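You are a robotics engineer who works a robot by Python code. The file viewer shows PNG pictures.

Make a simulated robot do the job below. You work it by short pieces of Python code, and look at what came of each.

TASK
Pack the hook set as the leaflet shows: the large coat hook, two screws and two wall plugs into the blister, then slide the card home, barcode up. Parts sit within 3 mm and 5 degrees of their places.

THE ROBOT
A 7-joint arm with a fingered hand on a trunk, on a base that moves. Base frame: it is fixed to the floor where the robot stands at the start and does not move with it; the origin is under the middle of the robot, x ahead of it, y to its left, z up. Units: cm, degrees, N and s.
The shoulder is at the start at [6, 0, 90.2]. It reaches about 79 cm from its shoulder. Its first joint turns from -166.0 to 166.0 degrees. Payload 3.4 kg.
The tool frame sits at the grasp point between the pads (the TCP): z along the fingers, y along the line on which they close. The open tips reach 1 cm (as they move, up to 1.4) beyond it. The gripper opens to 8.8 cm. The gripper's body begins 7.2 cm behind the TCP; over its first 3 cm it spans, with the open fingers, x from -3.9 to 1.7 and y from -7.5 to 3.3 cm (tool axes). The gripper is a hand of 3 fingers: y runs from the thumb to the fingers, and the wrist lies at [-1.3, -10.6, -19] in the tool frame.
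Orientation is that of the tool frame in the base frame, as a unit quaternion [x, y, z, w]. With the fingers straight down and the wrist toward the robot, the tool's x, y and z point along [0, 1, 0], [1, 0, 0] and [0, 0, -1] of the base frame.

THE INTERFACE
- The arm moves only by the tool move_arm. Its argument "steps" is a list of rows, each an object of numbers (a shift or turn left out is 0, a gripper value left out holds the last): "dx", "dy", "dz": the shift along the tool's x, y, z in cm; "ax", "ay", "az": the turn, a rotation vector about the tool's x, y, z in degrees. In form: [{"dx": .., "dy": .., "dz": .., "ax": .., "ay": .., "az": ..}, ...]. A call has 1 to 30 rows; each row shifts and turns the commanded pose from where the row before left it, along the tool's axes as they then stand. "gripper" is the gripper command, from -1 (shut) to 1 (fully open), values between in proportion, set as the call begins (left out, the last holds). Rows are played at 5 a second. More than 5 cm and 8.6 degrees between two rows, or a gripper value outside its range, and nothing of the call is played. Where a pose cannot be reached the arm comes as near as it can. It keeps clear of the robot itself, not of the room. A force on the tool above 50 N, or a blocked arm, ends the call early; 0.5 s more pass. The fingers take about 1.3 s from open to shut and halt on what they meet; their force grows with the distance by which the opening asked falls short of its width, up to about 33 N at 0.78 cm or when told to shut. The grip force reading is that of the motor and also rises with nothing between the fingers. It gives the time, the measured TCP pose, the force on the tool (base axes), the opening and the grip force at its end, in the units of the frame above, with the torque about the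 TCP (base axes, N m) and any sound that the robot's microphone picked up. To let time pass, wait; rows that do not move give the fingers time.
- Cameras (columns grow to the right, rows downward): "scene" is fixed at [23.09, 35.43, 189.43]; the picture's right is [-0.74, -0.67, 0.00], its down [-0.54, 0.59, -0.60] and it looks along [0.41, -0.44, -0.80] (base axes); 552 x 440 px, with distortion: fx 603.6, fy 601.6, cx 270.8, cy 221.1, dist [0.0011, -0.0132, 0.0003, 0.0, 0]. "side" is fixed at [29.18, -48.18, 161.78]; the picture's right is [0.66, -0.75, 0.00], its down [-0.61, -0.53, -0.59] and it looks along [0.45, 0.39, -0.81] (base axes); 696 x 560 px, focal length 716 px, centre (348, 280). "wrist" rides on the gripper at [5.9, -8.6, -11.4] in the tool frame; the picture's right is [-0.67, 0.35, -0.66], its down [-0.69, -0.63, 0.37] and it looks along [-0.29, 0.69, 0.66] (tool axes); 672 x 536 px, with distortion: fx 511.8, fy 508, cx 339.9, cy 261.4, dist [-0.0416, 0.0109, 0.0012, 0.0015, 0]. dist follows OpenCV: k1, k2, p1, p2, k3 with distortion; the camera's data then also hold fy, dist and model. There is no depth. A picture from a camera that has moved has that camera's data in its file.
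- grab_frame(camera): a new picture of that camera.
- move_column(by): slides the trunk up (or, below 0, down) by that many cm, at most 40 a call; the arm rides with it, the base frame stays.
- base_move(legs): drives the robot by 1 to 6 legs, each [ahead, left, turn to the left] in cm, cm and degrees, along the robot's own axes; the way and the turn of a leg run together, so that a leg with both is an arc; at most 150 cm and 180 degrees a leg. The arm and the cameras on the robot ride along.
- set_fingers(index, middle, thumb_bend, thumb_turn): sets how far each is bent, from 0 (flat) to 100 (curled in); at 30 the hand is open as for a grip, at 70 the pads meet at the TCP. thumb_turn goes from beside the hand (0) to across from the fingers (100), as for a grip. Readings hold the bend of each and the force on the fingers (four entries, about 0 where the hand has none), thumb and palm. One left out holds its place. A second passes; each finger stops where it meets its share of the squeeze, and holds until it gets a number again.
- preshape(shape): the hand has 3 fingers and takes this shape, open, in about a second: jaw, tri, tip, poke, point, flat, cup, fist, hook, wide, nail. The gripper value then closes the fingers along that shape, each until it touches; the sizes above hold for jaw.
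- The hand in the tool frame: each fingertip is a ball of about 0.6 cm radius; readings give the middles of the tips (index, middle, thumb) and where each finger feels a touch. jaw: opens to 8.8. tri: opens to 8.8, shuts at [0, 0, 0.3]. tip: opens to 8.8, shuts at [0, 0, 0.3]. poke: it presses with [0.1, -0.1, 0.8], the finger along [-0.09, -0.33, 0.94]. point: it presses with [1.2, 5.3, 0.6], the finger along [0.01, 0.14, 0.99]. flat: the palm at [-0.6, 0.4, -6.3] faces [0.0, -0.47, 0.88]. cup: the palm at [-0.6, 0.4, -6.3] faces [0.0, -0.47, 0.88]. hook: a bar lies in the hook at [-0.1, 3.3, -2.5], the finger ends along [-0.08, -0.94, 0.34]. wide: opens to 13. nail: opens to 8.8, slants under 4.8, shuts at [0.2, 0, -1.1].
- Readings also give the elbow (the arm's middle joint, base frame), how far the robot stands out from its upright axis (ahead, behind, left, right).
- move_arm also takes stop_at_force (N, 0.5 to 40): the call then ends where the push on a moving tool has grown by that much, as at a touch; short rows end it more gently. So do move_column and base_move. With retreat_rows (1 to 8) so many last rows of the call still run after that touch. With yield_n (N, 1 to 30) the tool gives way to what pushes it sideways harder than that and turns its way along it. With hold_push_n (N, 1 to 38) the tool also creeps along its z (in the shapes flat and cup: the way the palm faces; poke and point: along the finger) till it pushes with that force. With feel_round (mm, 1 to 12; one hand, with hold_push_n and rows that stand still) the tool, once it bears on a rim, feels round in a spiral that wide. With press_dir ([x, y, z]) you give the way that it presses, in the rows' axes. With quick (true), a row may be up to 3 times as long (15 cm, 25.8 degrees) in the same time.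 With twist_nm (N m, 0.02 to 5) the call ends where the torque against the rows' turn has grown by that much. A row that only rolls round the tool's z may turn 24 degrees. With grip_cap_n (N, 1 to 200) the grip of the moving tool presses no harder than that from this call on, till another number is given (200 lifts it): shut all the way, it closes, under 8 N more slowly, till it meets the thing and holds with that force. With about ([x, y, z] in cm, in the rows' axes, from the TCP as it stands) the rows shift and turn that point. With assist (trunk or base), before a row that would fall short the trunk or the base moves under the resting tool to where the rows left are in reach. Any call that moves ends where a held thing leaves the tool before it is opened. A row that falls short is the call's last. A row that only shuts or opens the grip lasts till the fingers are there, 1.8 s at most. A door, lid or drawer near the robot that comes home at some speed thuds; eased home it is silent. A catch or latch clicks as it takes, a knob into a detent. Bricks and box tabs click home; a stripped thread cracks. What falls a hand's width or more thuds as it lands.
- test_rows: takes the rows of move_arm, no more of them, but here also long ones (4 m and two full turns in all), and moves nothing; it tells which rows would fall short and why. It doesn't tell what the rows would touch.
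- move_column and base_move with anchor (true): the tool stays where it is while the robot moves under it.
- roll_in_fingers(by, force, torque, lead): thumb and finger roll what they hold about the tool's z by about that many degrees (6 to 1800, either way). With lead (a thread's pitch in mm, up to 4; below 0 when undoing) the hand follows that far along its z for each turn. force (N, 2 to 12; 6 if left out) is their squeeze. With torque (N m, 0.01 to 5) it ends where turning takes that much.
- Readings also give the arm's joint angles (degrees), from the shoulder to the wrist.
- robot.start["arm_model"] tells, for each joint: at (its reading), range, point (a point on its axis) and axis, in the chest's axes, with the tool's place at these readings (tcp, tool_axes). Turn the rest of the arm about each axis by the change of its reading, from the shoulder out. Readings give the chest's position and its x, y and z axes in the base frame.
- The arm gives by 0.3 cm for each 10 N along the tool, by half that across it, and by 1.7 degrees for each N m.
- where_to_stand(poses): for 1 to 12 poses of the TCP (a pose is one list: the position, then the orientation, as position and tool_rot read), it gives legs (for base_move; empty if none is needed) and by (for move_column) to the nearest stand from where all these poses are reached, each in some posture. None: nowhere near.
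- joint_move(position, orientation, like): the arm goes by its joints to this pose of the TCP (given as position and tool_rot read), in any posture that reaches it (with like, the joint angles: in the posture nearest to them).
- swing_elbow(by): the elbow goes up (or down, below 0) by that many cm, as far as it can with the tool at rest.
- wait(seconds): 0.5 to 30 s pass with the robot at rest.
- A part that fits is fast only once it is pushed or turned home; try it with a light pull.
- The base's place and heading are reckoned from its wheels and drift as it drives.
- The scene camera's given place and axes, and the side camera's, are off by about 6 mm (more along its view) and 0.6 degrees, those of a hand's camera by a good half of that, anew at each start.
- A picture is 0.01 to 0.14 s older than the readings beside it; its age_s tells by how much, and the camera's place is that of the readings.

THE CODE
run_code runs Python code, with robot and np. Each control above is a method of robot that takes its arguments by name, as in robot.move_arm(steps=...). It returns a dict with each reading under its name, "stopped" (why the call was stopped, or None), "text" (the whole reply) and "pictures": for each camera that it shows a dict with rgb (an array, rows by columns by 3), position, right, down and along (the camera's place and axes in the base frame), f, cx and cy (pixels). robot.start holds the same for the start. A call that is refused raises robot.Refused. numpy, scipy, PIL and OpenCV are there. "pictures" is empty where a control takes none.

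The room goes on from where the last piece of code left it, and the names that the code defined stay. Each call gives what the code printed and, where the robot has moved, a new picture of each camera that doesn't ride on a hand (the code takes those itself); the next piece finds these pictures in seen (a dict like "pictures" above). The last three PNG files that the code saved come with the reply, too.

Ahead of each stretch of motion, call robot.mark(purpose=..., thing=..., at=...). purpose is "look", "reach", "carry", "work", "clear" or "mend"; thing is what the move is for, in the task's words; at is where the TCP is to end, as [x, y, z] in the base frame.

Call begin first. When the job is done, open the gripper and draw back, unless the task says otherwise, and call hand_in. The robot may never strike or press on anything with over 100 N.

Request:
begin()

```text
The code runs in /workdir/runs/start0.
clock: 0.0
position: [43.45, -8.86, 103.13]
tool_rot: [0.707, 0.707, 0.0, 0.0]
wrist_force: [0.5, -0.3, 0.0]
torque: [0.0, -0.01, 0.01]
finger_gap: 8.75
grasp_force: 0.0
shape: jaw
bend: [30.0, 30.0, 30.0, 97.0]
finger forces: [0.0, 0.0, 0.1, 0.0, 0.0, 0.0]
fingertips: [[0.57, 4.88, 0.16], [-0.89, 4.98, 0.3], [-0.01, -4.98, 0.15]]
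joint angles: [-0.3, -12.3, -17.3, 97.5, 8.1, 59.0, -19.7]
elbow: [3.65, -0.99, 116.29]
trunk travel left (down, up): [-37.5, 21.5]
robot x, y, heading: [0.37, 0.03, -0.1]
stands out: [49.9, 24.5, 24.1, 23.6]
chest position: [-0.12, 0.04, 90.17]
chest axes: [[1.0, 0.0, 0.0006], [0.0, 1.0, -0.0004], [-0.0006, 0.0004, 1.0]]
at 0 s; pictures: scene, side
```

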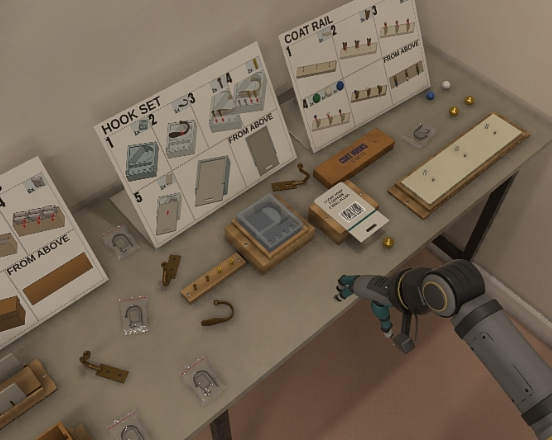

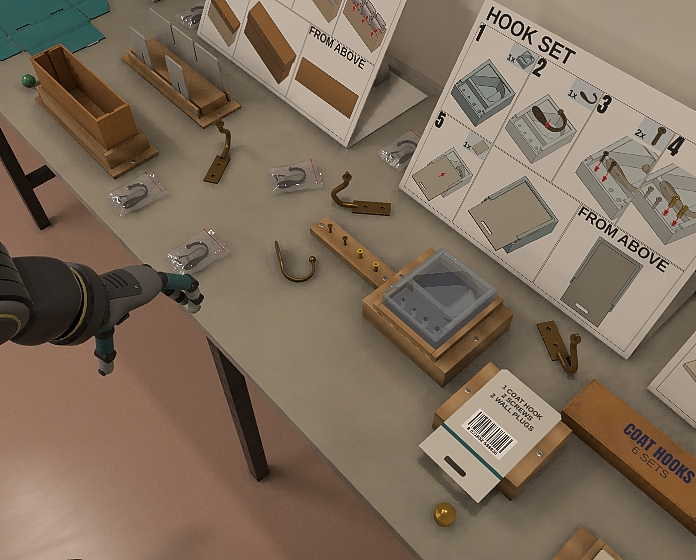

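```python
import numpy as np, cv2
from PIL import Image
print(robot.start.keys())
for k,v in robot.start['pictures'].items():
    print(k,{a:b for a,b in v.items() if a!='rgb'})
print(robot.start['arm_model'])
def crop(im,x0,y0,x1,y1,s,name):
    c=im[y0:y1,x0:x1]
    c=cv2.resize(c,None,fx=s,fy=s,interpolation=cv2.INTER_CUBIC)
    Image.fromarray(c).save(name)
P=robot.start['pictures']
crop(P['side']['rgb'],390,0,696,370,3.5,'a.png')
crop(P['scene']['rgb'],85,30,310,255,5,'b.png')
crop(P['side']['rgb'],260,150,600,510,3.5,'c.png')
```

```text
dict_keys(['stopped', 'text', 'clock', 'position', 'tool_rot', 'wrist_force', 'torque', 'finger_gap', 'grasp_force', 'shape', 'bend', 'finger forces', 'fingertips', 'joint angles', 'elbow', 'trunk travel left (down, up)', 'robot x, y, heading', 'stands out', 'chest position', 'chest axes', 'pictures', 'arm_model'])
scene {'position': array([ 23.09,  35.43, 189.43]), 'right': array([-0.7379, -0.6749,  0.    ]), 'down': array([-0.5397,  0.5901, -0.6004]), 'along': array([ 0.4052, -0.4431, -0.7997]), 'f': 603.6, 'cx': 270.8, 'cy': 221.1, 'fy': 601.6, 'dist': array([ 0.0011, -0.0132,  0.0003,  0.    ,  0.    ]), 'model': 'radial', 'age_s': 0.025}
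wrist {'position': array([ 34.89,  -2.97, 114.39]), 'right': array([ 0.3489, -0.67  ,  0.6553]), 'down': array([-0.629 , -0.6858, -0.3662]), 'along': array([ 0.6948, -0.2845, -0.6607]), 'f': 511.8, 'cx': 339.9, 'cy': 261.4, 'fy': 508.0, 'dist': array([-0.0416,  0.0109,  0.0012,  0.0015,  0.    ]), 'model': 'radial', 'age_s': 0.052}
side {'position': array([ 29.18, -48.18, 161.78]), 'right': array([ 0.6589, -0.7522,  0.    ]), 'down': array([-0.6057, -0.5306, -0.593 ]), 'along': array([ 0.4461,  0.3907, -0.8052]), 'f': 715.6, 'cx': 348.0, 'cy': 280.0, 'age_s': 0.038}
{'at': [-0.34, -12.28, -17.28, 97.46, 8.1, 59.0, -19.69], 'range': [[-164.0, 164.0], [-84.0, 118.0], [-147.0, 147.0], [2.0, 147.0], [-164.0, 164.0], [-115.0, 115.0], [-172.0, 172.0]], 'point': [[6.04, -0.03, -15.32], [6.05, -0.04, 0.03], [4.4, -0.05, 7.67], [3.73, -1.08, 26.17], [12.92, -4.08, 30.31], [33.08, -10.19, 31.87], [37.29, -10.18, 26.28]], 'axis': [[-0.0006, 0.0004, -1.0], [-0.0059, 1.0, 0.0004], [-0.2121, -0.0016, 0.9772], [0.2846, 0.9565, 0.0634], [0.9545, -0.2889, 0.0738], [0.2692, 0.9414, 0.203], [0.6014, 0.0003, -0.7989]], 'slides': [False, False, False, False, False, False, False], 'tcp': [43.66, -8.91, 12.89], 'tool_axes': [[0.0001, 1.0, 0.0004], [1.0, -0.0001, -0.0005], [-0.0005, 0.0004, -1.0]]}
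at 0 s; pictures: a.png, b.png, c.png
```

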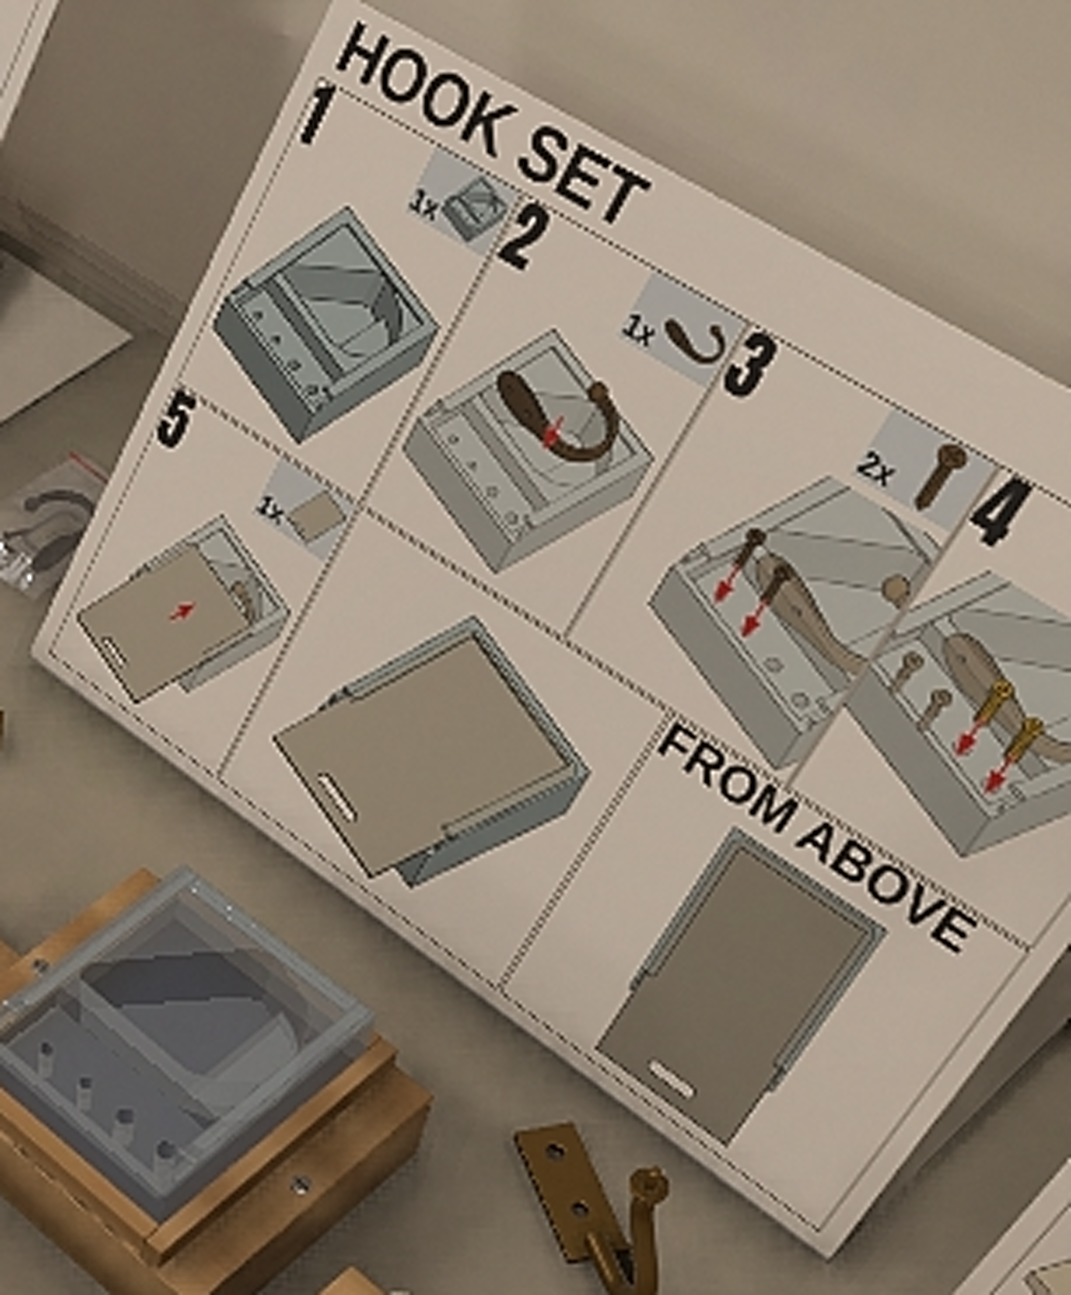

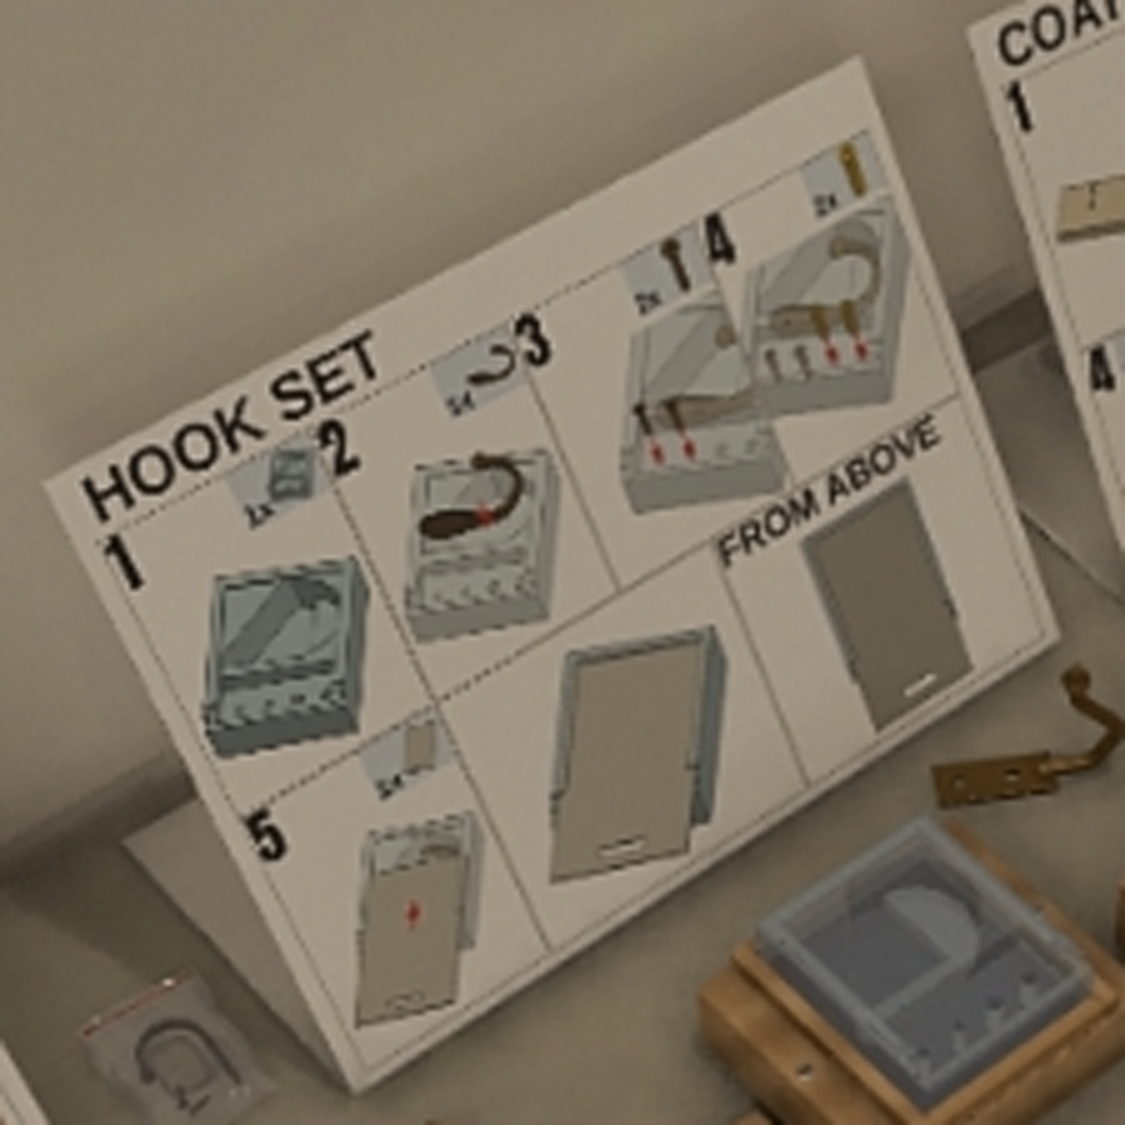

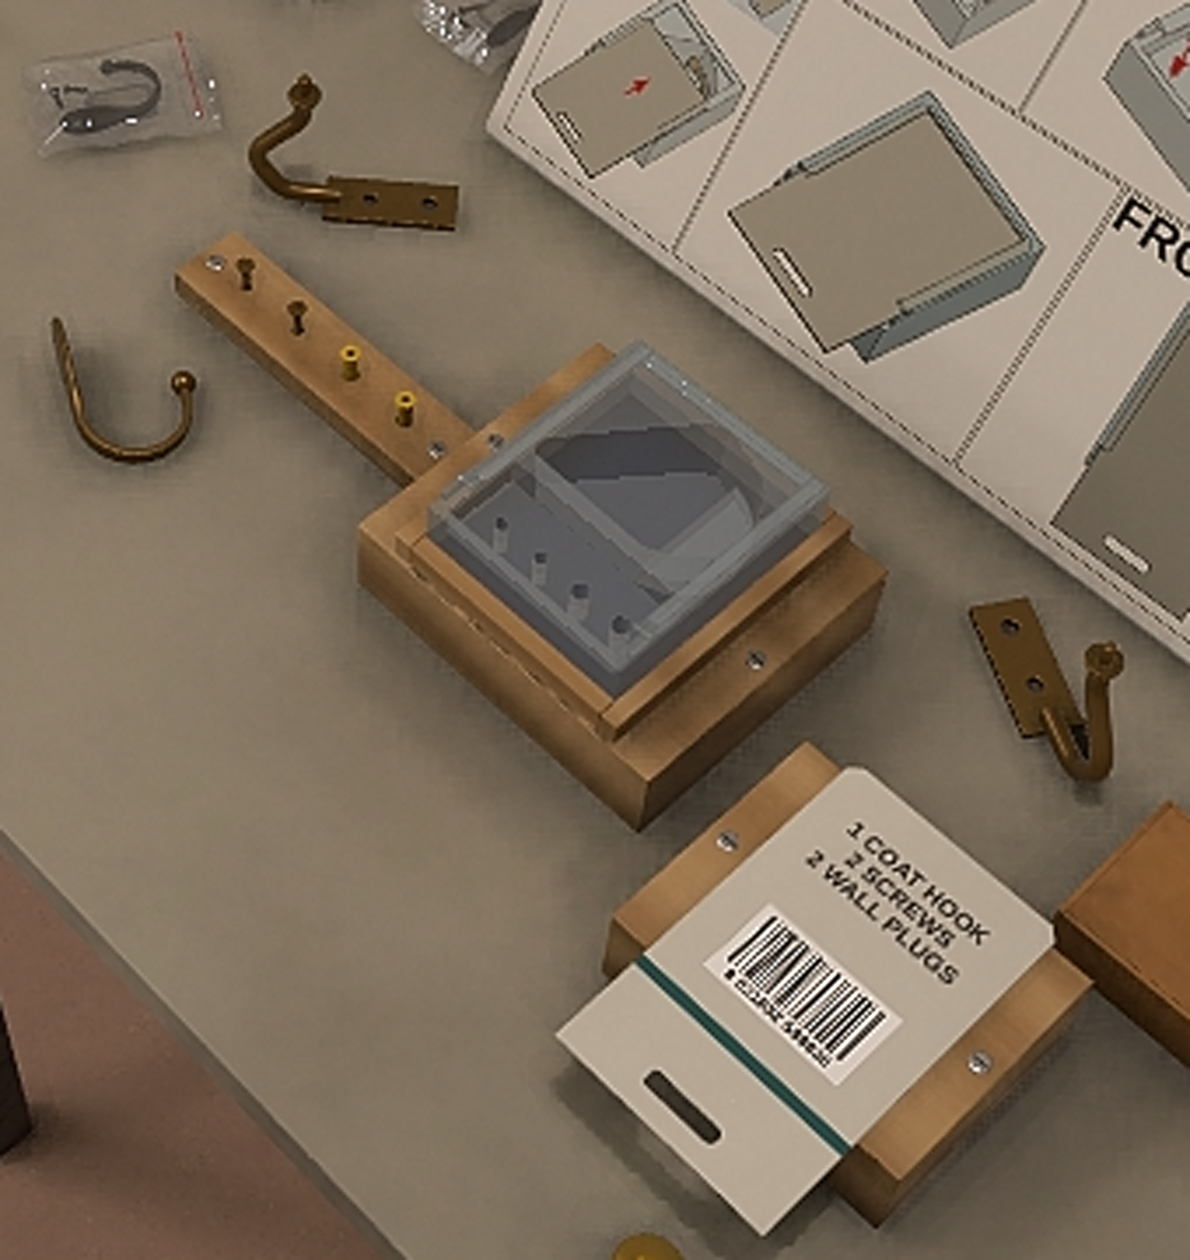

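```python
Image.fromarray(P['wrist']['rgb']).save('a.png')
crop(P['scene']['rgb'],160,150,410,340,5,'b.png')
crop(P['side']['rgb'],350,225,530,395,7,'c.png')
```

```text
at 0 s; pictures: a.png, b.png, c.png
```

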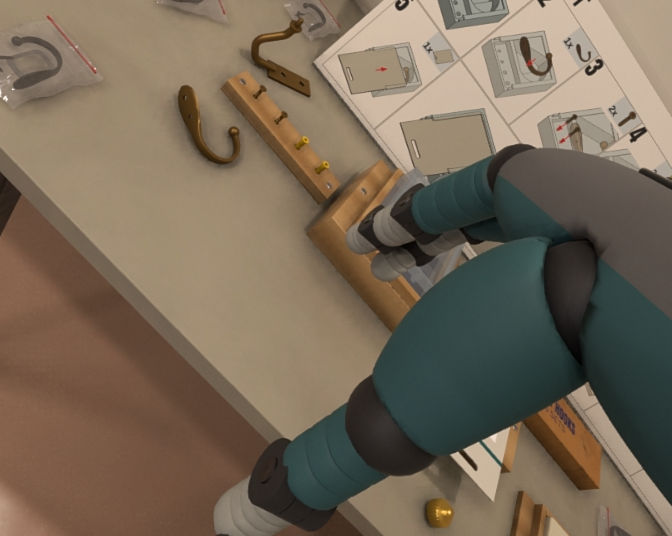

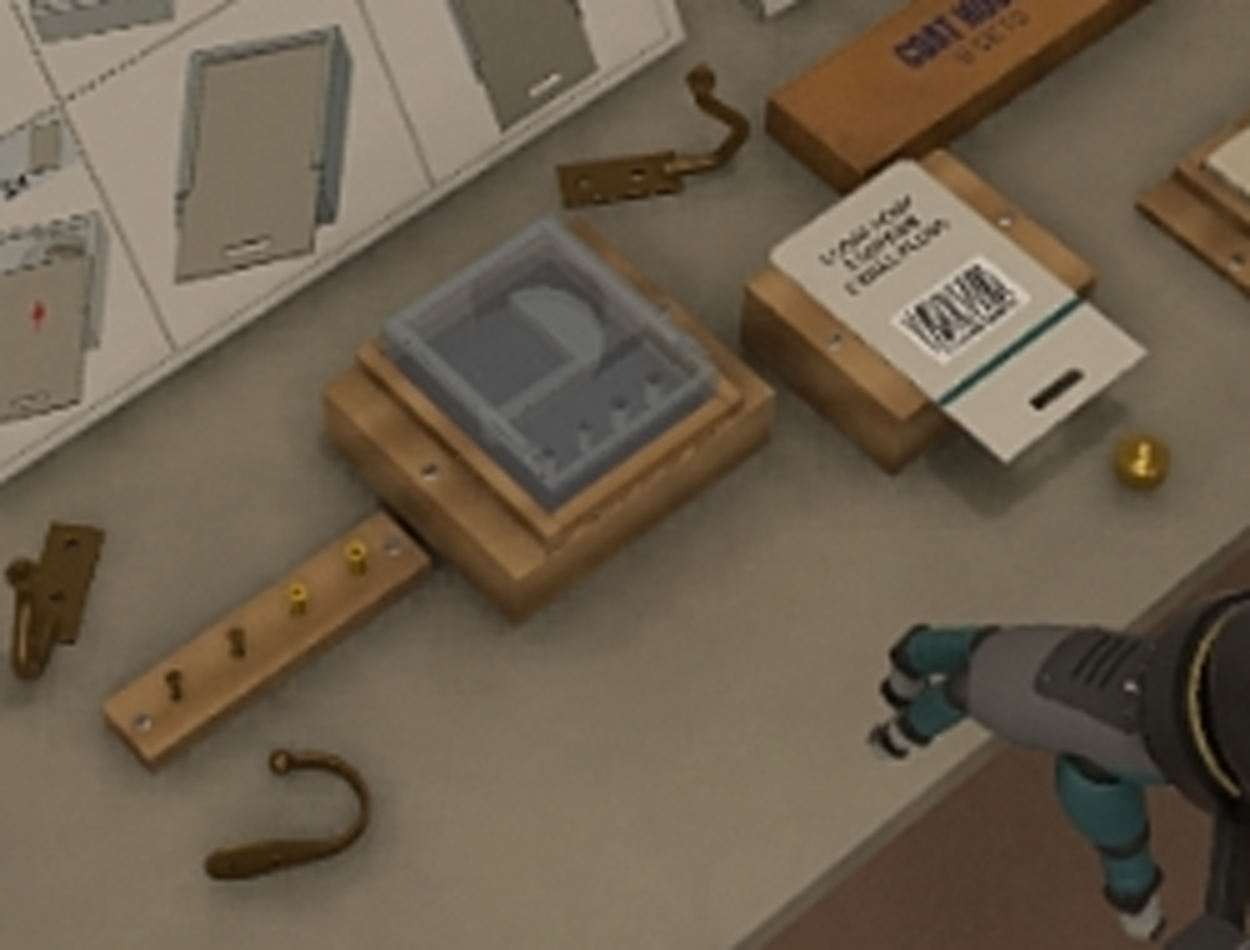

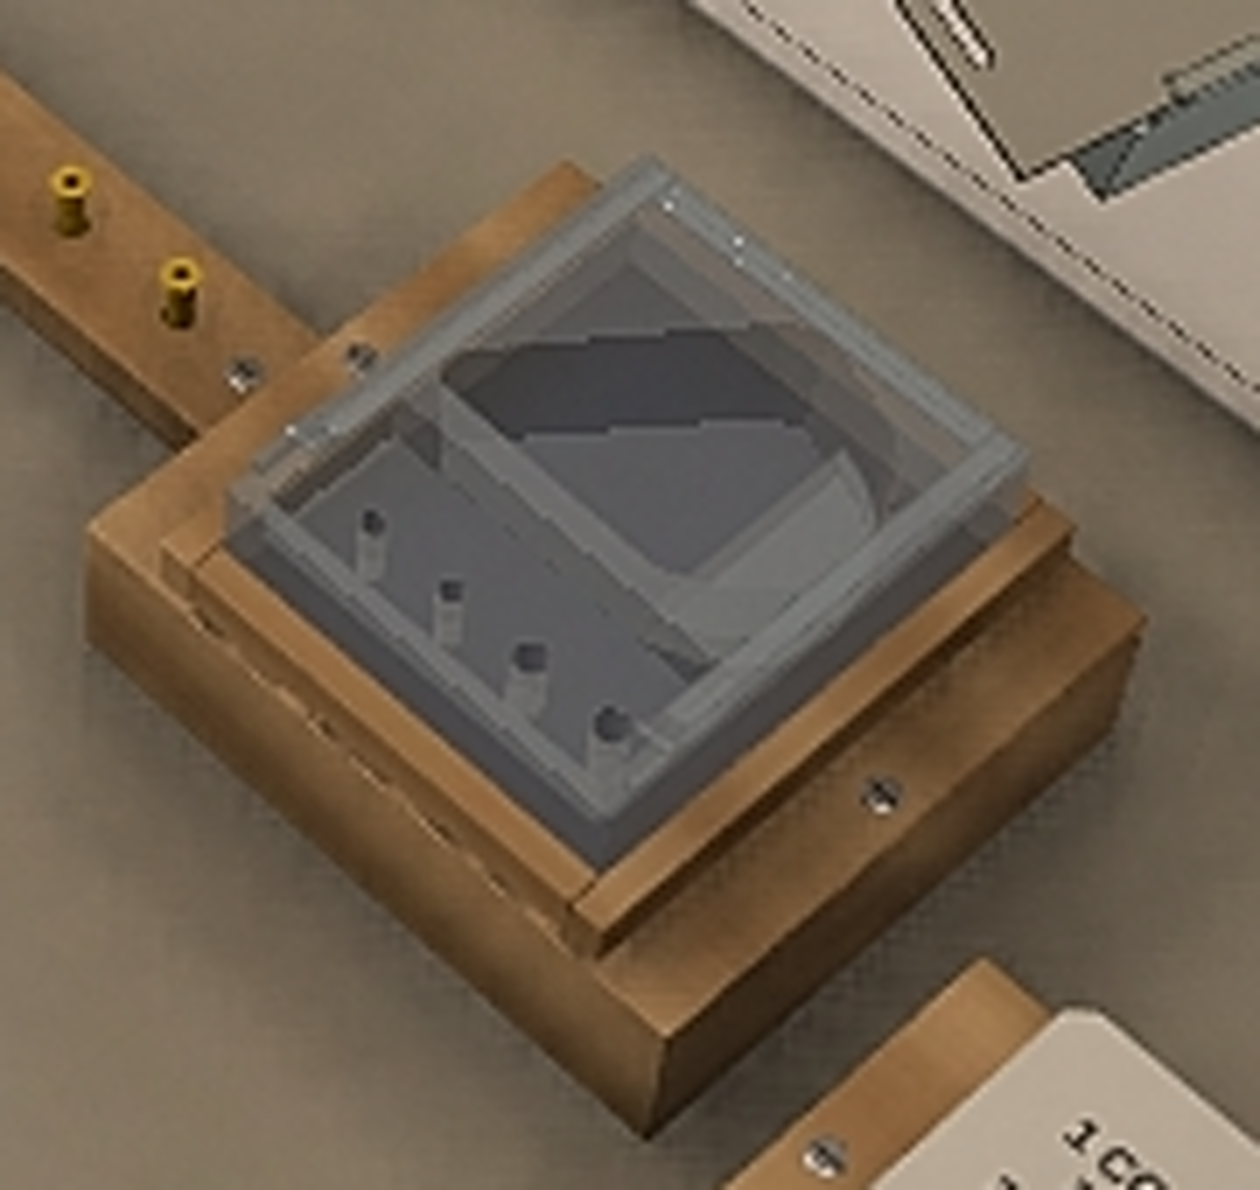

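```python
from scipy.spatial.transform import Rotation as Rot
from scipy.optimize import least_squares
def grab(cam,n=6):
    ims=[]
    for i in range(n):
        r=robot.grab_frame(camera=cam)
        p=r['pictures'][cam]
        ims.append(p['rgb'].astype(np.float32))
    q=dict(p); q['rgb']=np.clip(np.mean(ims,0)+.5,0,255).astype(np.uint8); q['f32']=np.mean(ims,0)
    q['std']=np.std(ims,0).mean()
    q['r']={k:v for k,v in r.items() if k not in('pictures',)}
    return q
S0={c:grab(c,10) for c in ['scene','side','wrist']}
for c in S0: print(c,S0[c]['std'],S0[c]['r'])
def camR(p): 
    M=np.array([p['right'],p['down'],p['along']]); u,s,vt=np.linalg.svd(M); return u@vt
def camK(p): return np.array([[p['f'],0,p['cx']],[0,p.get('fy',p['f']),p['cy']],[0,0,1.]])
def camD(p): return np.array(p.get('dist',np.zeros(5)),float)
def proj(p,X):
    X=np.atleast_2d(np.array(X,float)); Y=(X-p['position'])@camR(p).T
    x=Y[:,0]/Y[:,2]; y=Y[:,1]/Y[:,2]; k1,k2,p1,p2,k3=camD(p); r2=x*x+y*y
    f=1+k1*r2+k2*r2**2+k3*r2**3
    xd=x*f+2*p1*x*y+p2*(r2+2*x*x); yd=y*f+p1*(r2+2*y*y)+2*p2*x*y
    return np.stack([xd*p['f']+p['cx'],yd*p.get('fy',p['f'])+p['cy']],1)
def ray(p,uv):
    n=cv2.undistortPoints(np.array(uv,float).reshape(1,1,2),camK(p),camD(p)).ravel()
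    d=camR(p).T@np.array([n[0],n[1],1]); return d/np.linalg.norm(d)
def onz(p,uv,z):
    d=ray(p,uv); return p['position']+d*(z-p['position'][2])/d[2]
def tri(obs):
    A=np.zeros((3,3));b=np.zeros(3)
    for p,uv in obs:
        d=ray(p,uv); M=np.eye(3)-np.outer(d,d); A+=M;b+=M@p['position']
    X=np.linalg.solve(A,b)
    return X,[np.round(proj(p,X)[0]-np.array(uv),1) for p,uv in obs]
def zoom(p,x0,y0,x1,y1,s,name,pts=None,gain=1.0,step=10):
    im=p['f32'] if 'f32' in p else p['rgb'].astype(np.float32)
    c=im[y0:y1,x0:x1]
    c=cv2.resize(c,None,fx=s,fy=s,interpolation=cv2.INTER_CUBIC)
    if gain=='auto':
        lo,hi=np.percentile(c,0.5),np.percentile(c,99.5); c=(c-lo)/(hi-lo)*255
    else: c=c*gain
    c=np.ascontiguousarray(np.clip(c,0,255).astype(np.uint8))
    for x in range((x0//step+1)*step,x1,step):
        X=int((x-x0+.5)*s); cv2.line(c,(X,0),(X,8),(0,255,255),1); cv2.putText(c,str(x),(X-12,20),0,.4,(0,255,255),1)
    for y in range((y0//step+1)*step,y1,step):
        Y=int((y-y0+.5)*s); cv2.line(c,(0,Y),(8,Y),(0,255,255),1); cv2.putText(c,str(y),(10,Y+4),0,.4,(0,255,255),1)
    if pts is not None:
        for u,v in pts:
            cv2.circle(c,(int(round((u-x0+.5)*s-.5)),int(round((v-y0+.5)*s-.5))),2,(255,0,0),-1)
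    Image.fromarray(c).save(name)
zoom(S0['side'],260,200,420,300,8,'a.png',gain=1.3)
zoom(S0['scene'],170,240,270,335,12,'b.png',gain=1.5)
zoom(S0['wrist'],160,50,400,240,5,'c.png',gain=1.2)
```

```text
scene 0.70636994 {'stopped': None, 'text': 'taken', 'taken': ''}
side 0.7218729 {'stopped': None, 'text': 'taken', 'taken': ''}
wrist 4.7984104 {'stopped': None, 'text': 'taken', 'taken': ''}
at 0 s; pictures: a.png, b.png, c.png
```

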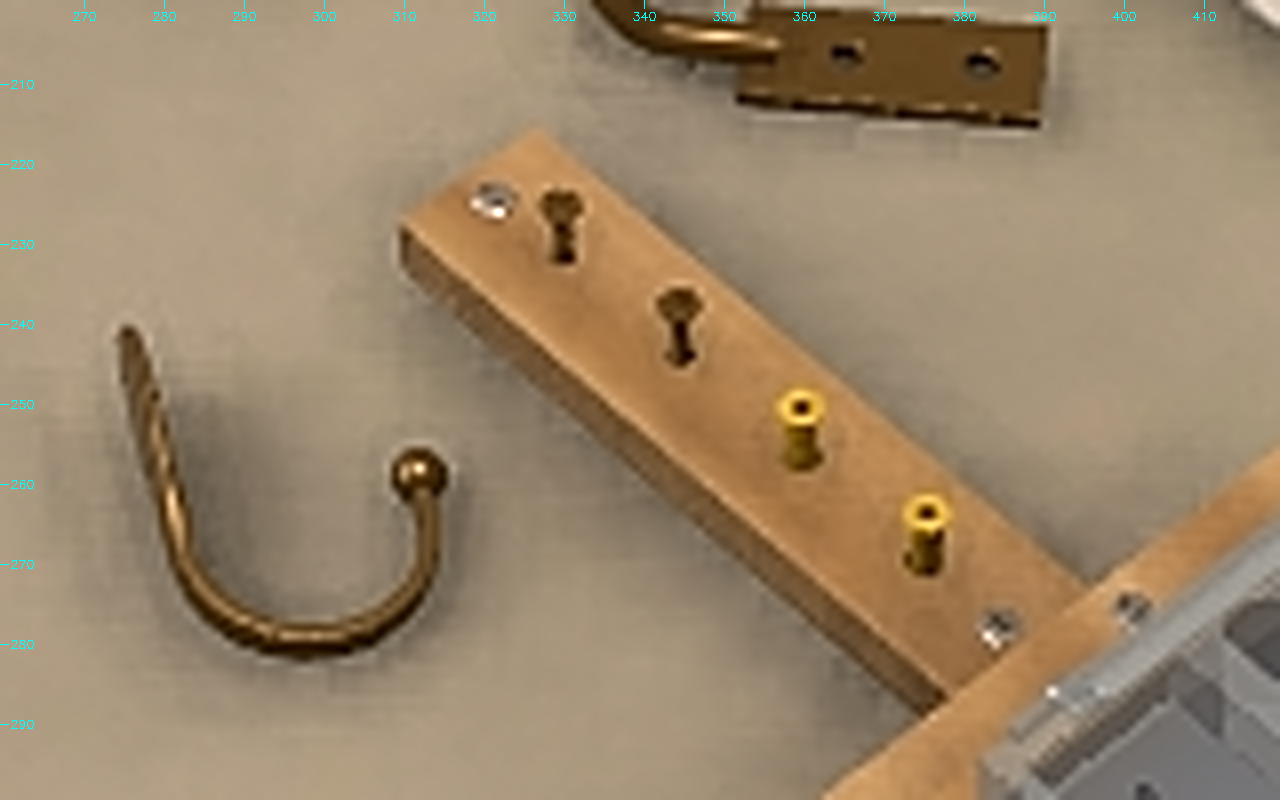

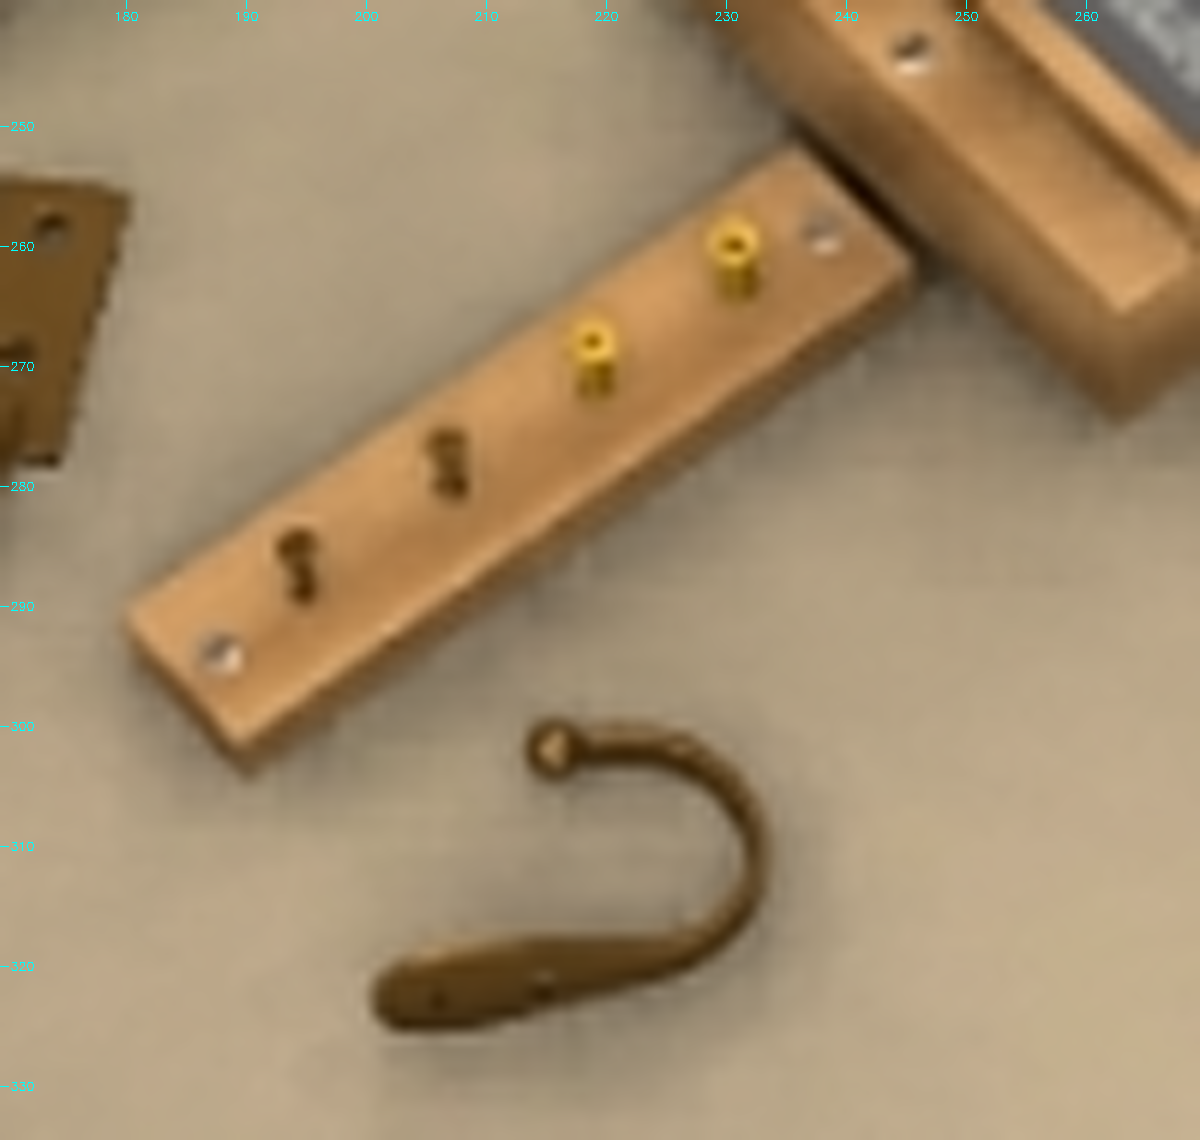

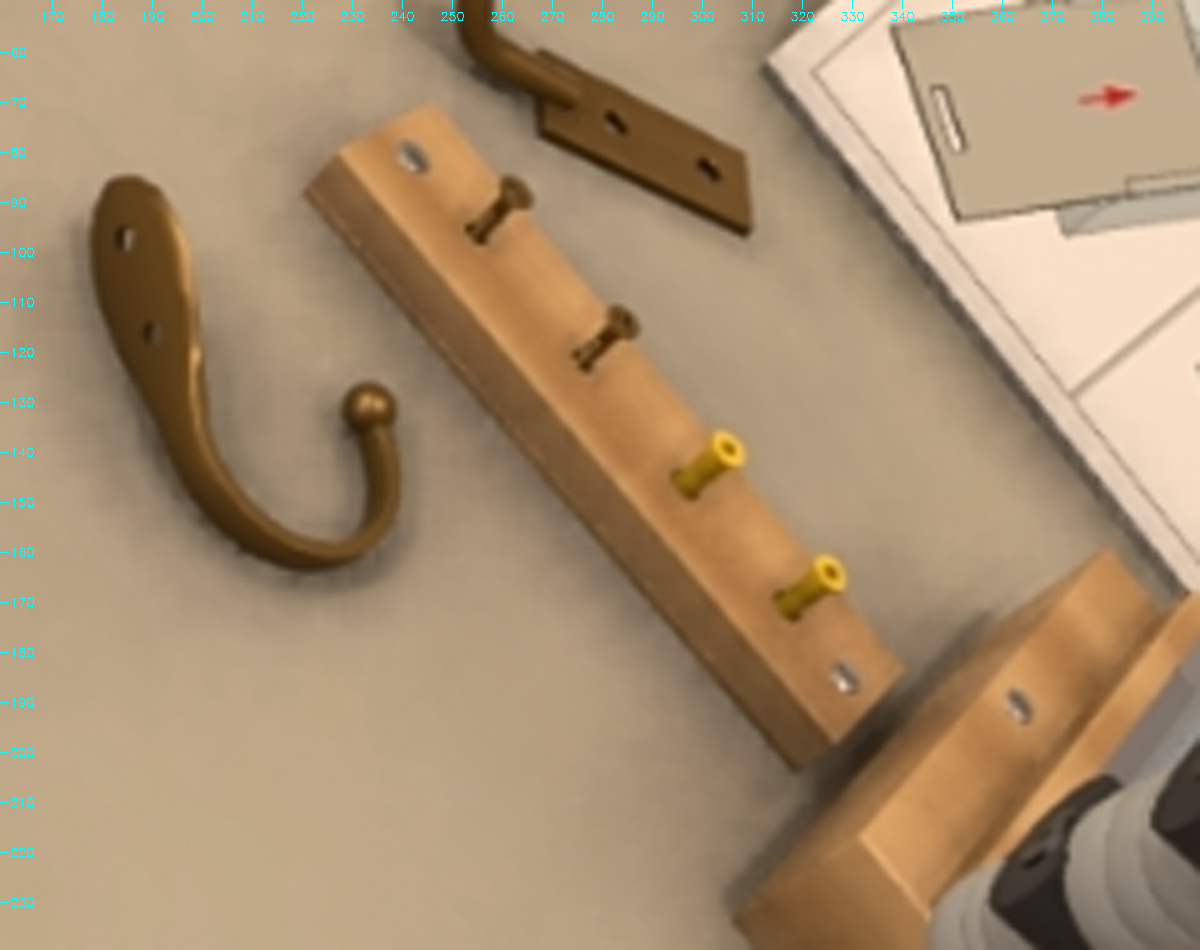

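```python
zoom(S0['side'],355,235,525,395,7,'a.png',gain=1.5)
zoom(S0['scene'],218,185,320,280,12,'b.png',gain=1.7)
zoom(S0['side'],405,350,590,540,6,'c.png',gain=1.2)
```

```text
at 0 s; pictures: a.png, b.png, c.png
```

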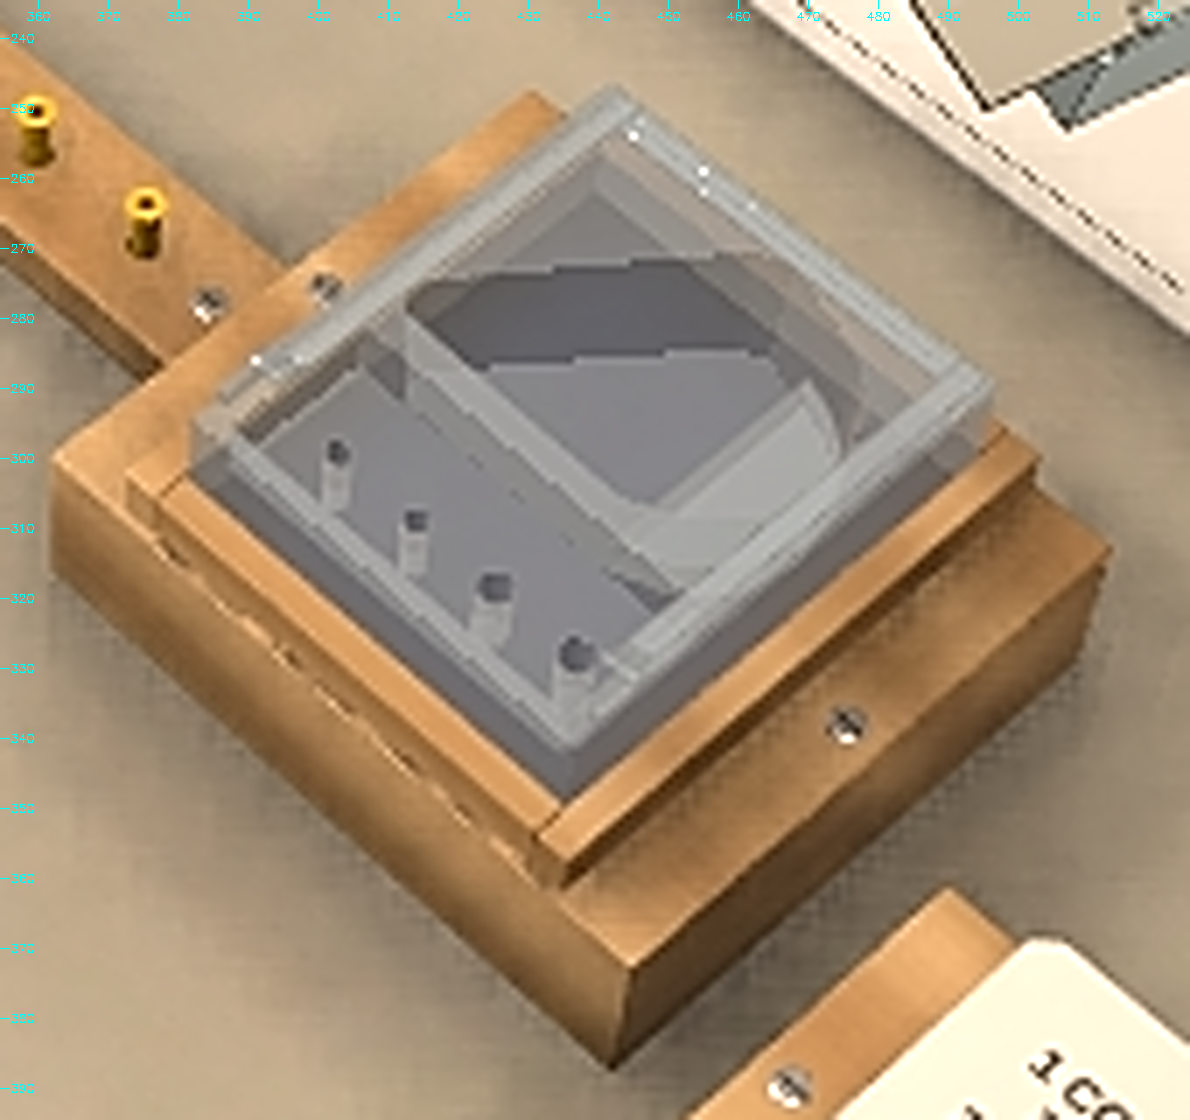

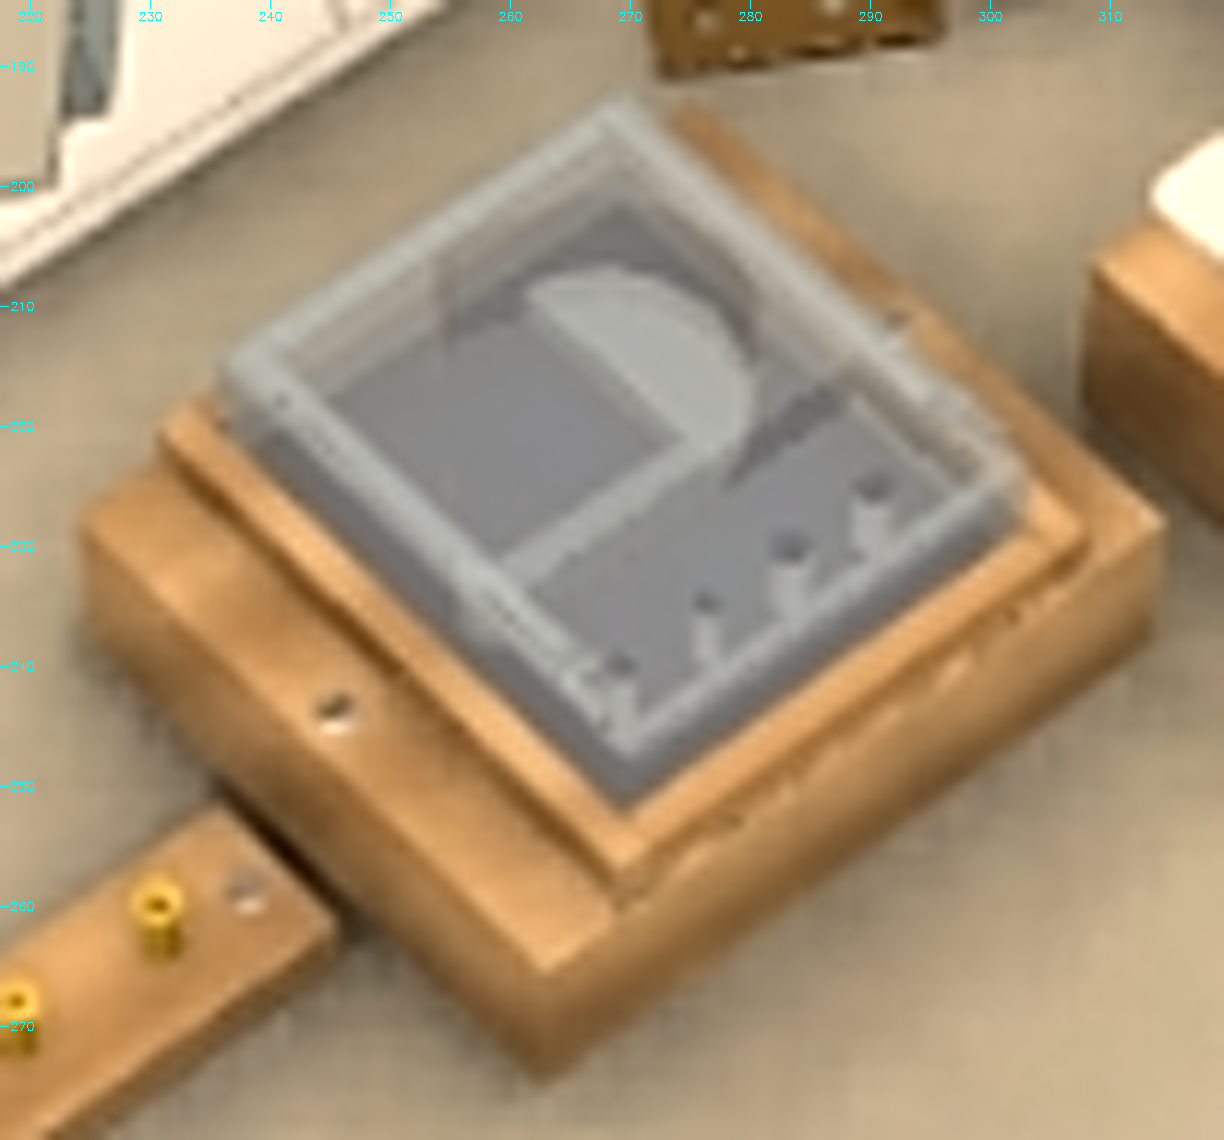

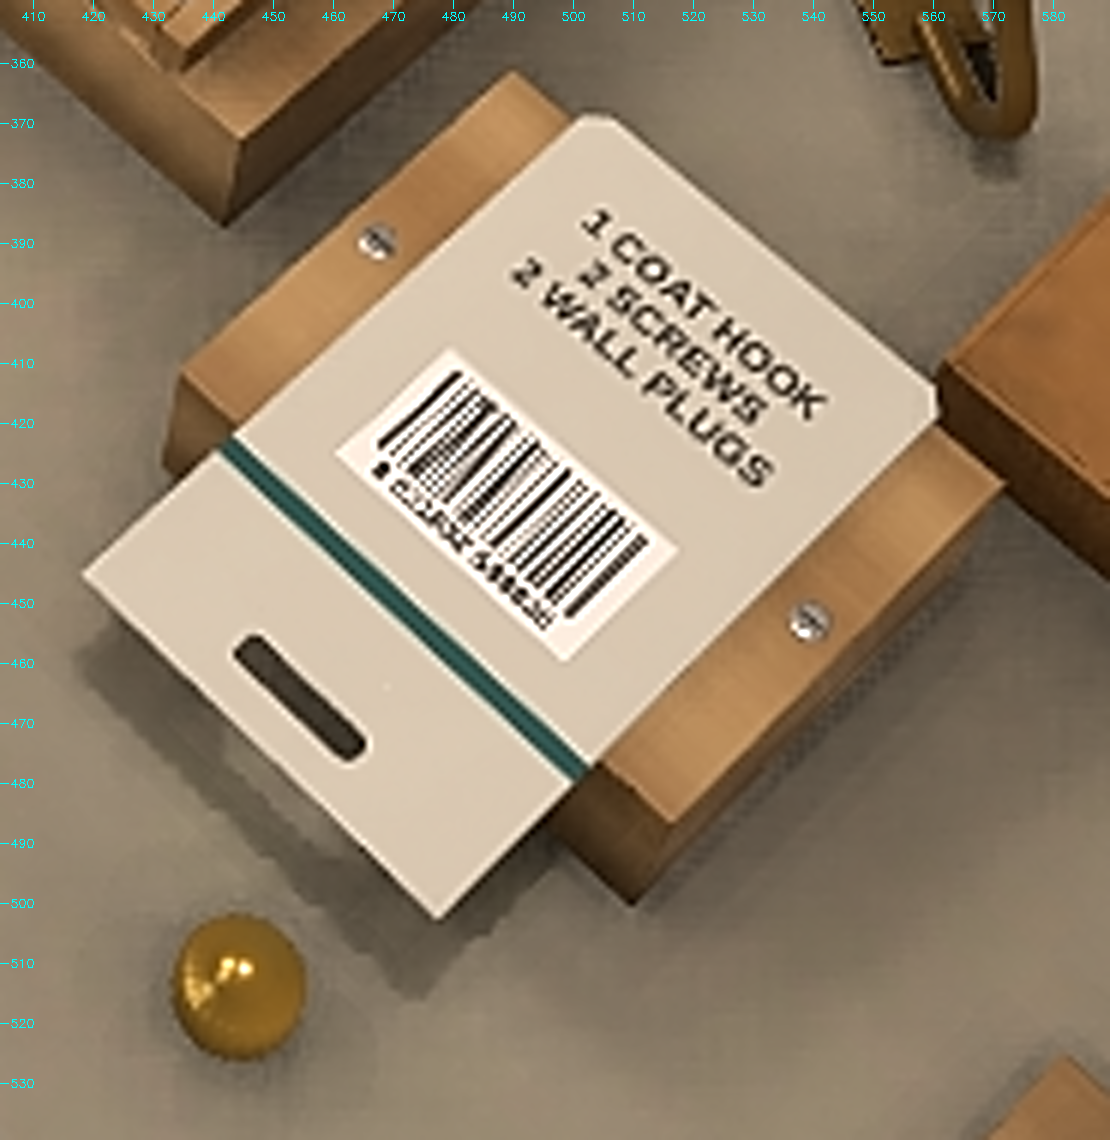

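```python
zoom(S0['scene'],300,170,405,255,11,'a.png',gain=1.4)
zoom(S0['wrist'],400,380,620,536,5,'b.png',gain=1.2)
zoom(S0['wrist'],290,130,490,350,5,'c.png',gain=1.2)
```

```text
at 0 s; pictures: a.png, b.png, c.png
```

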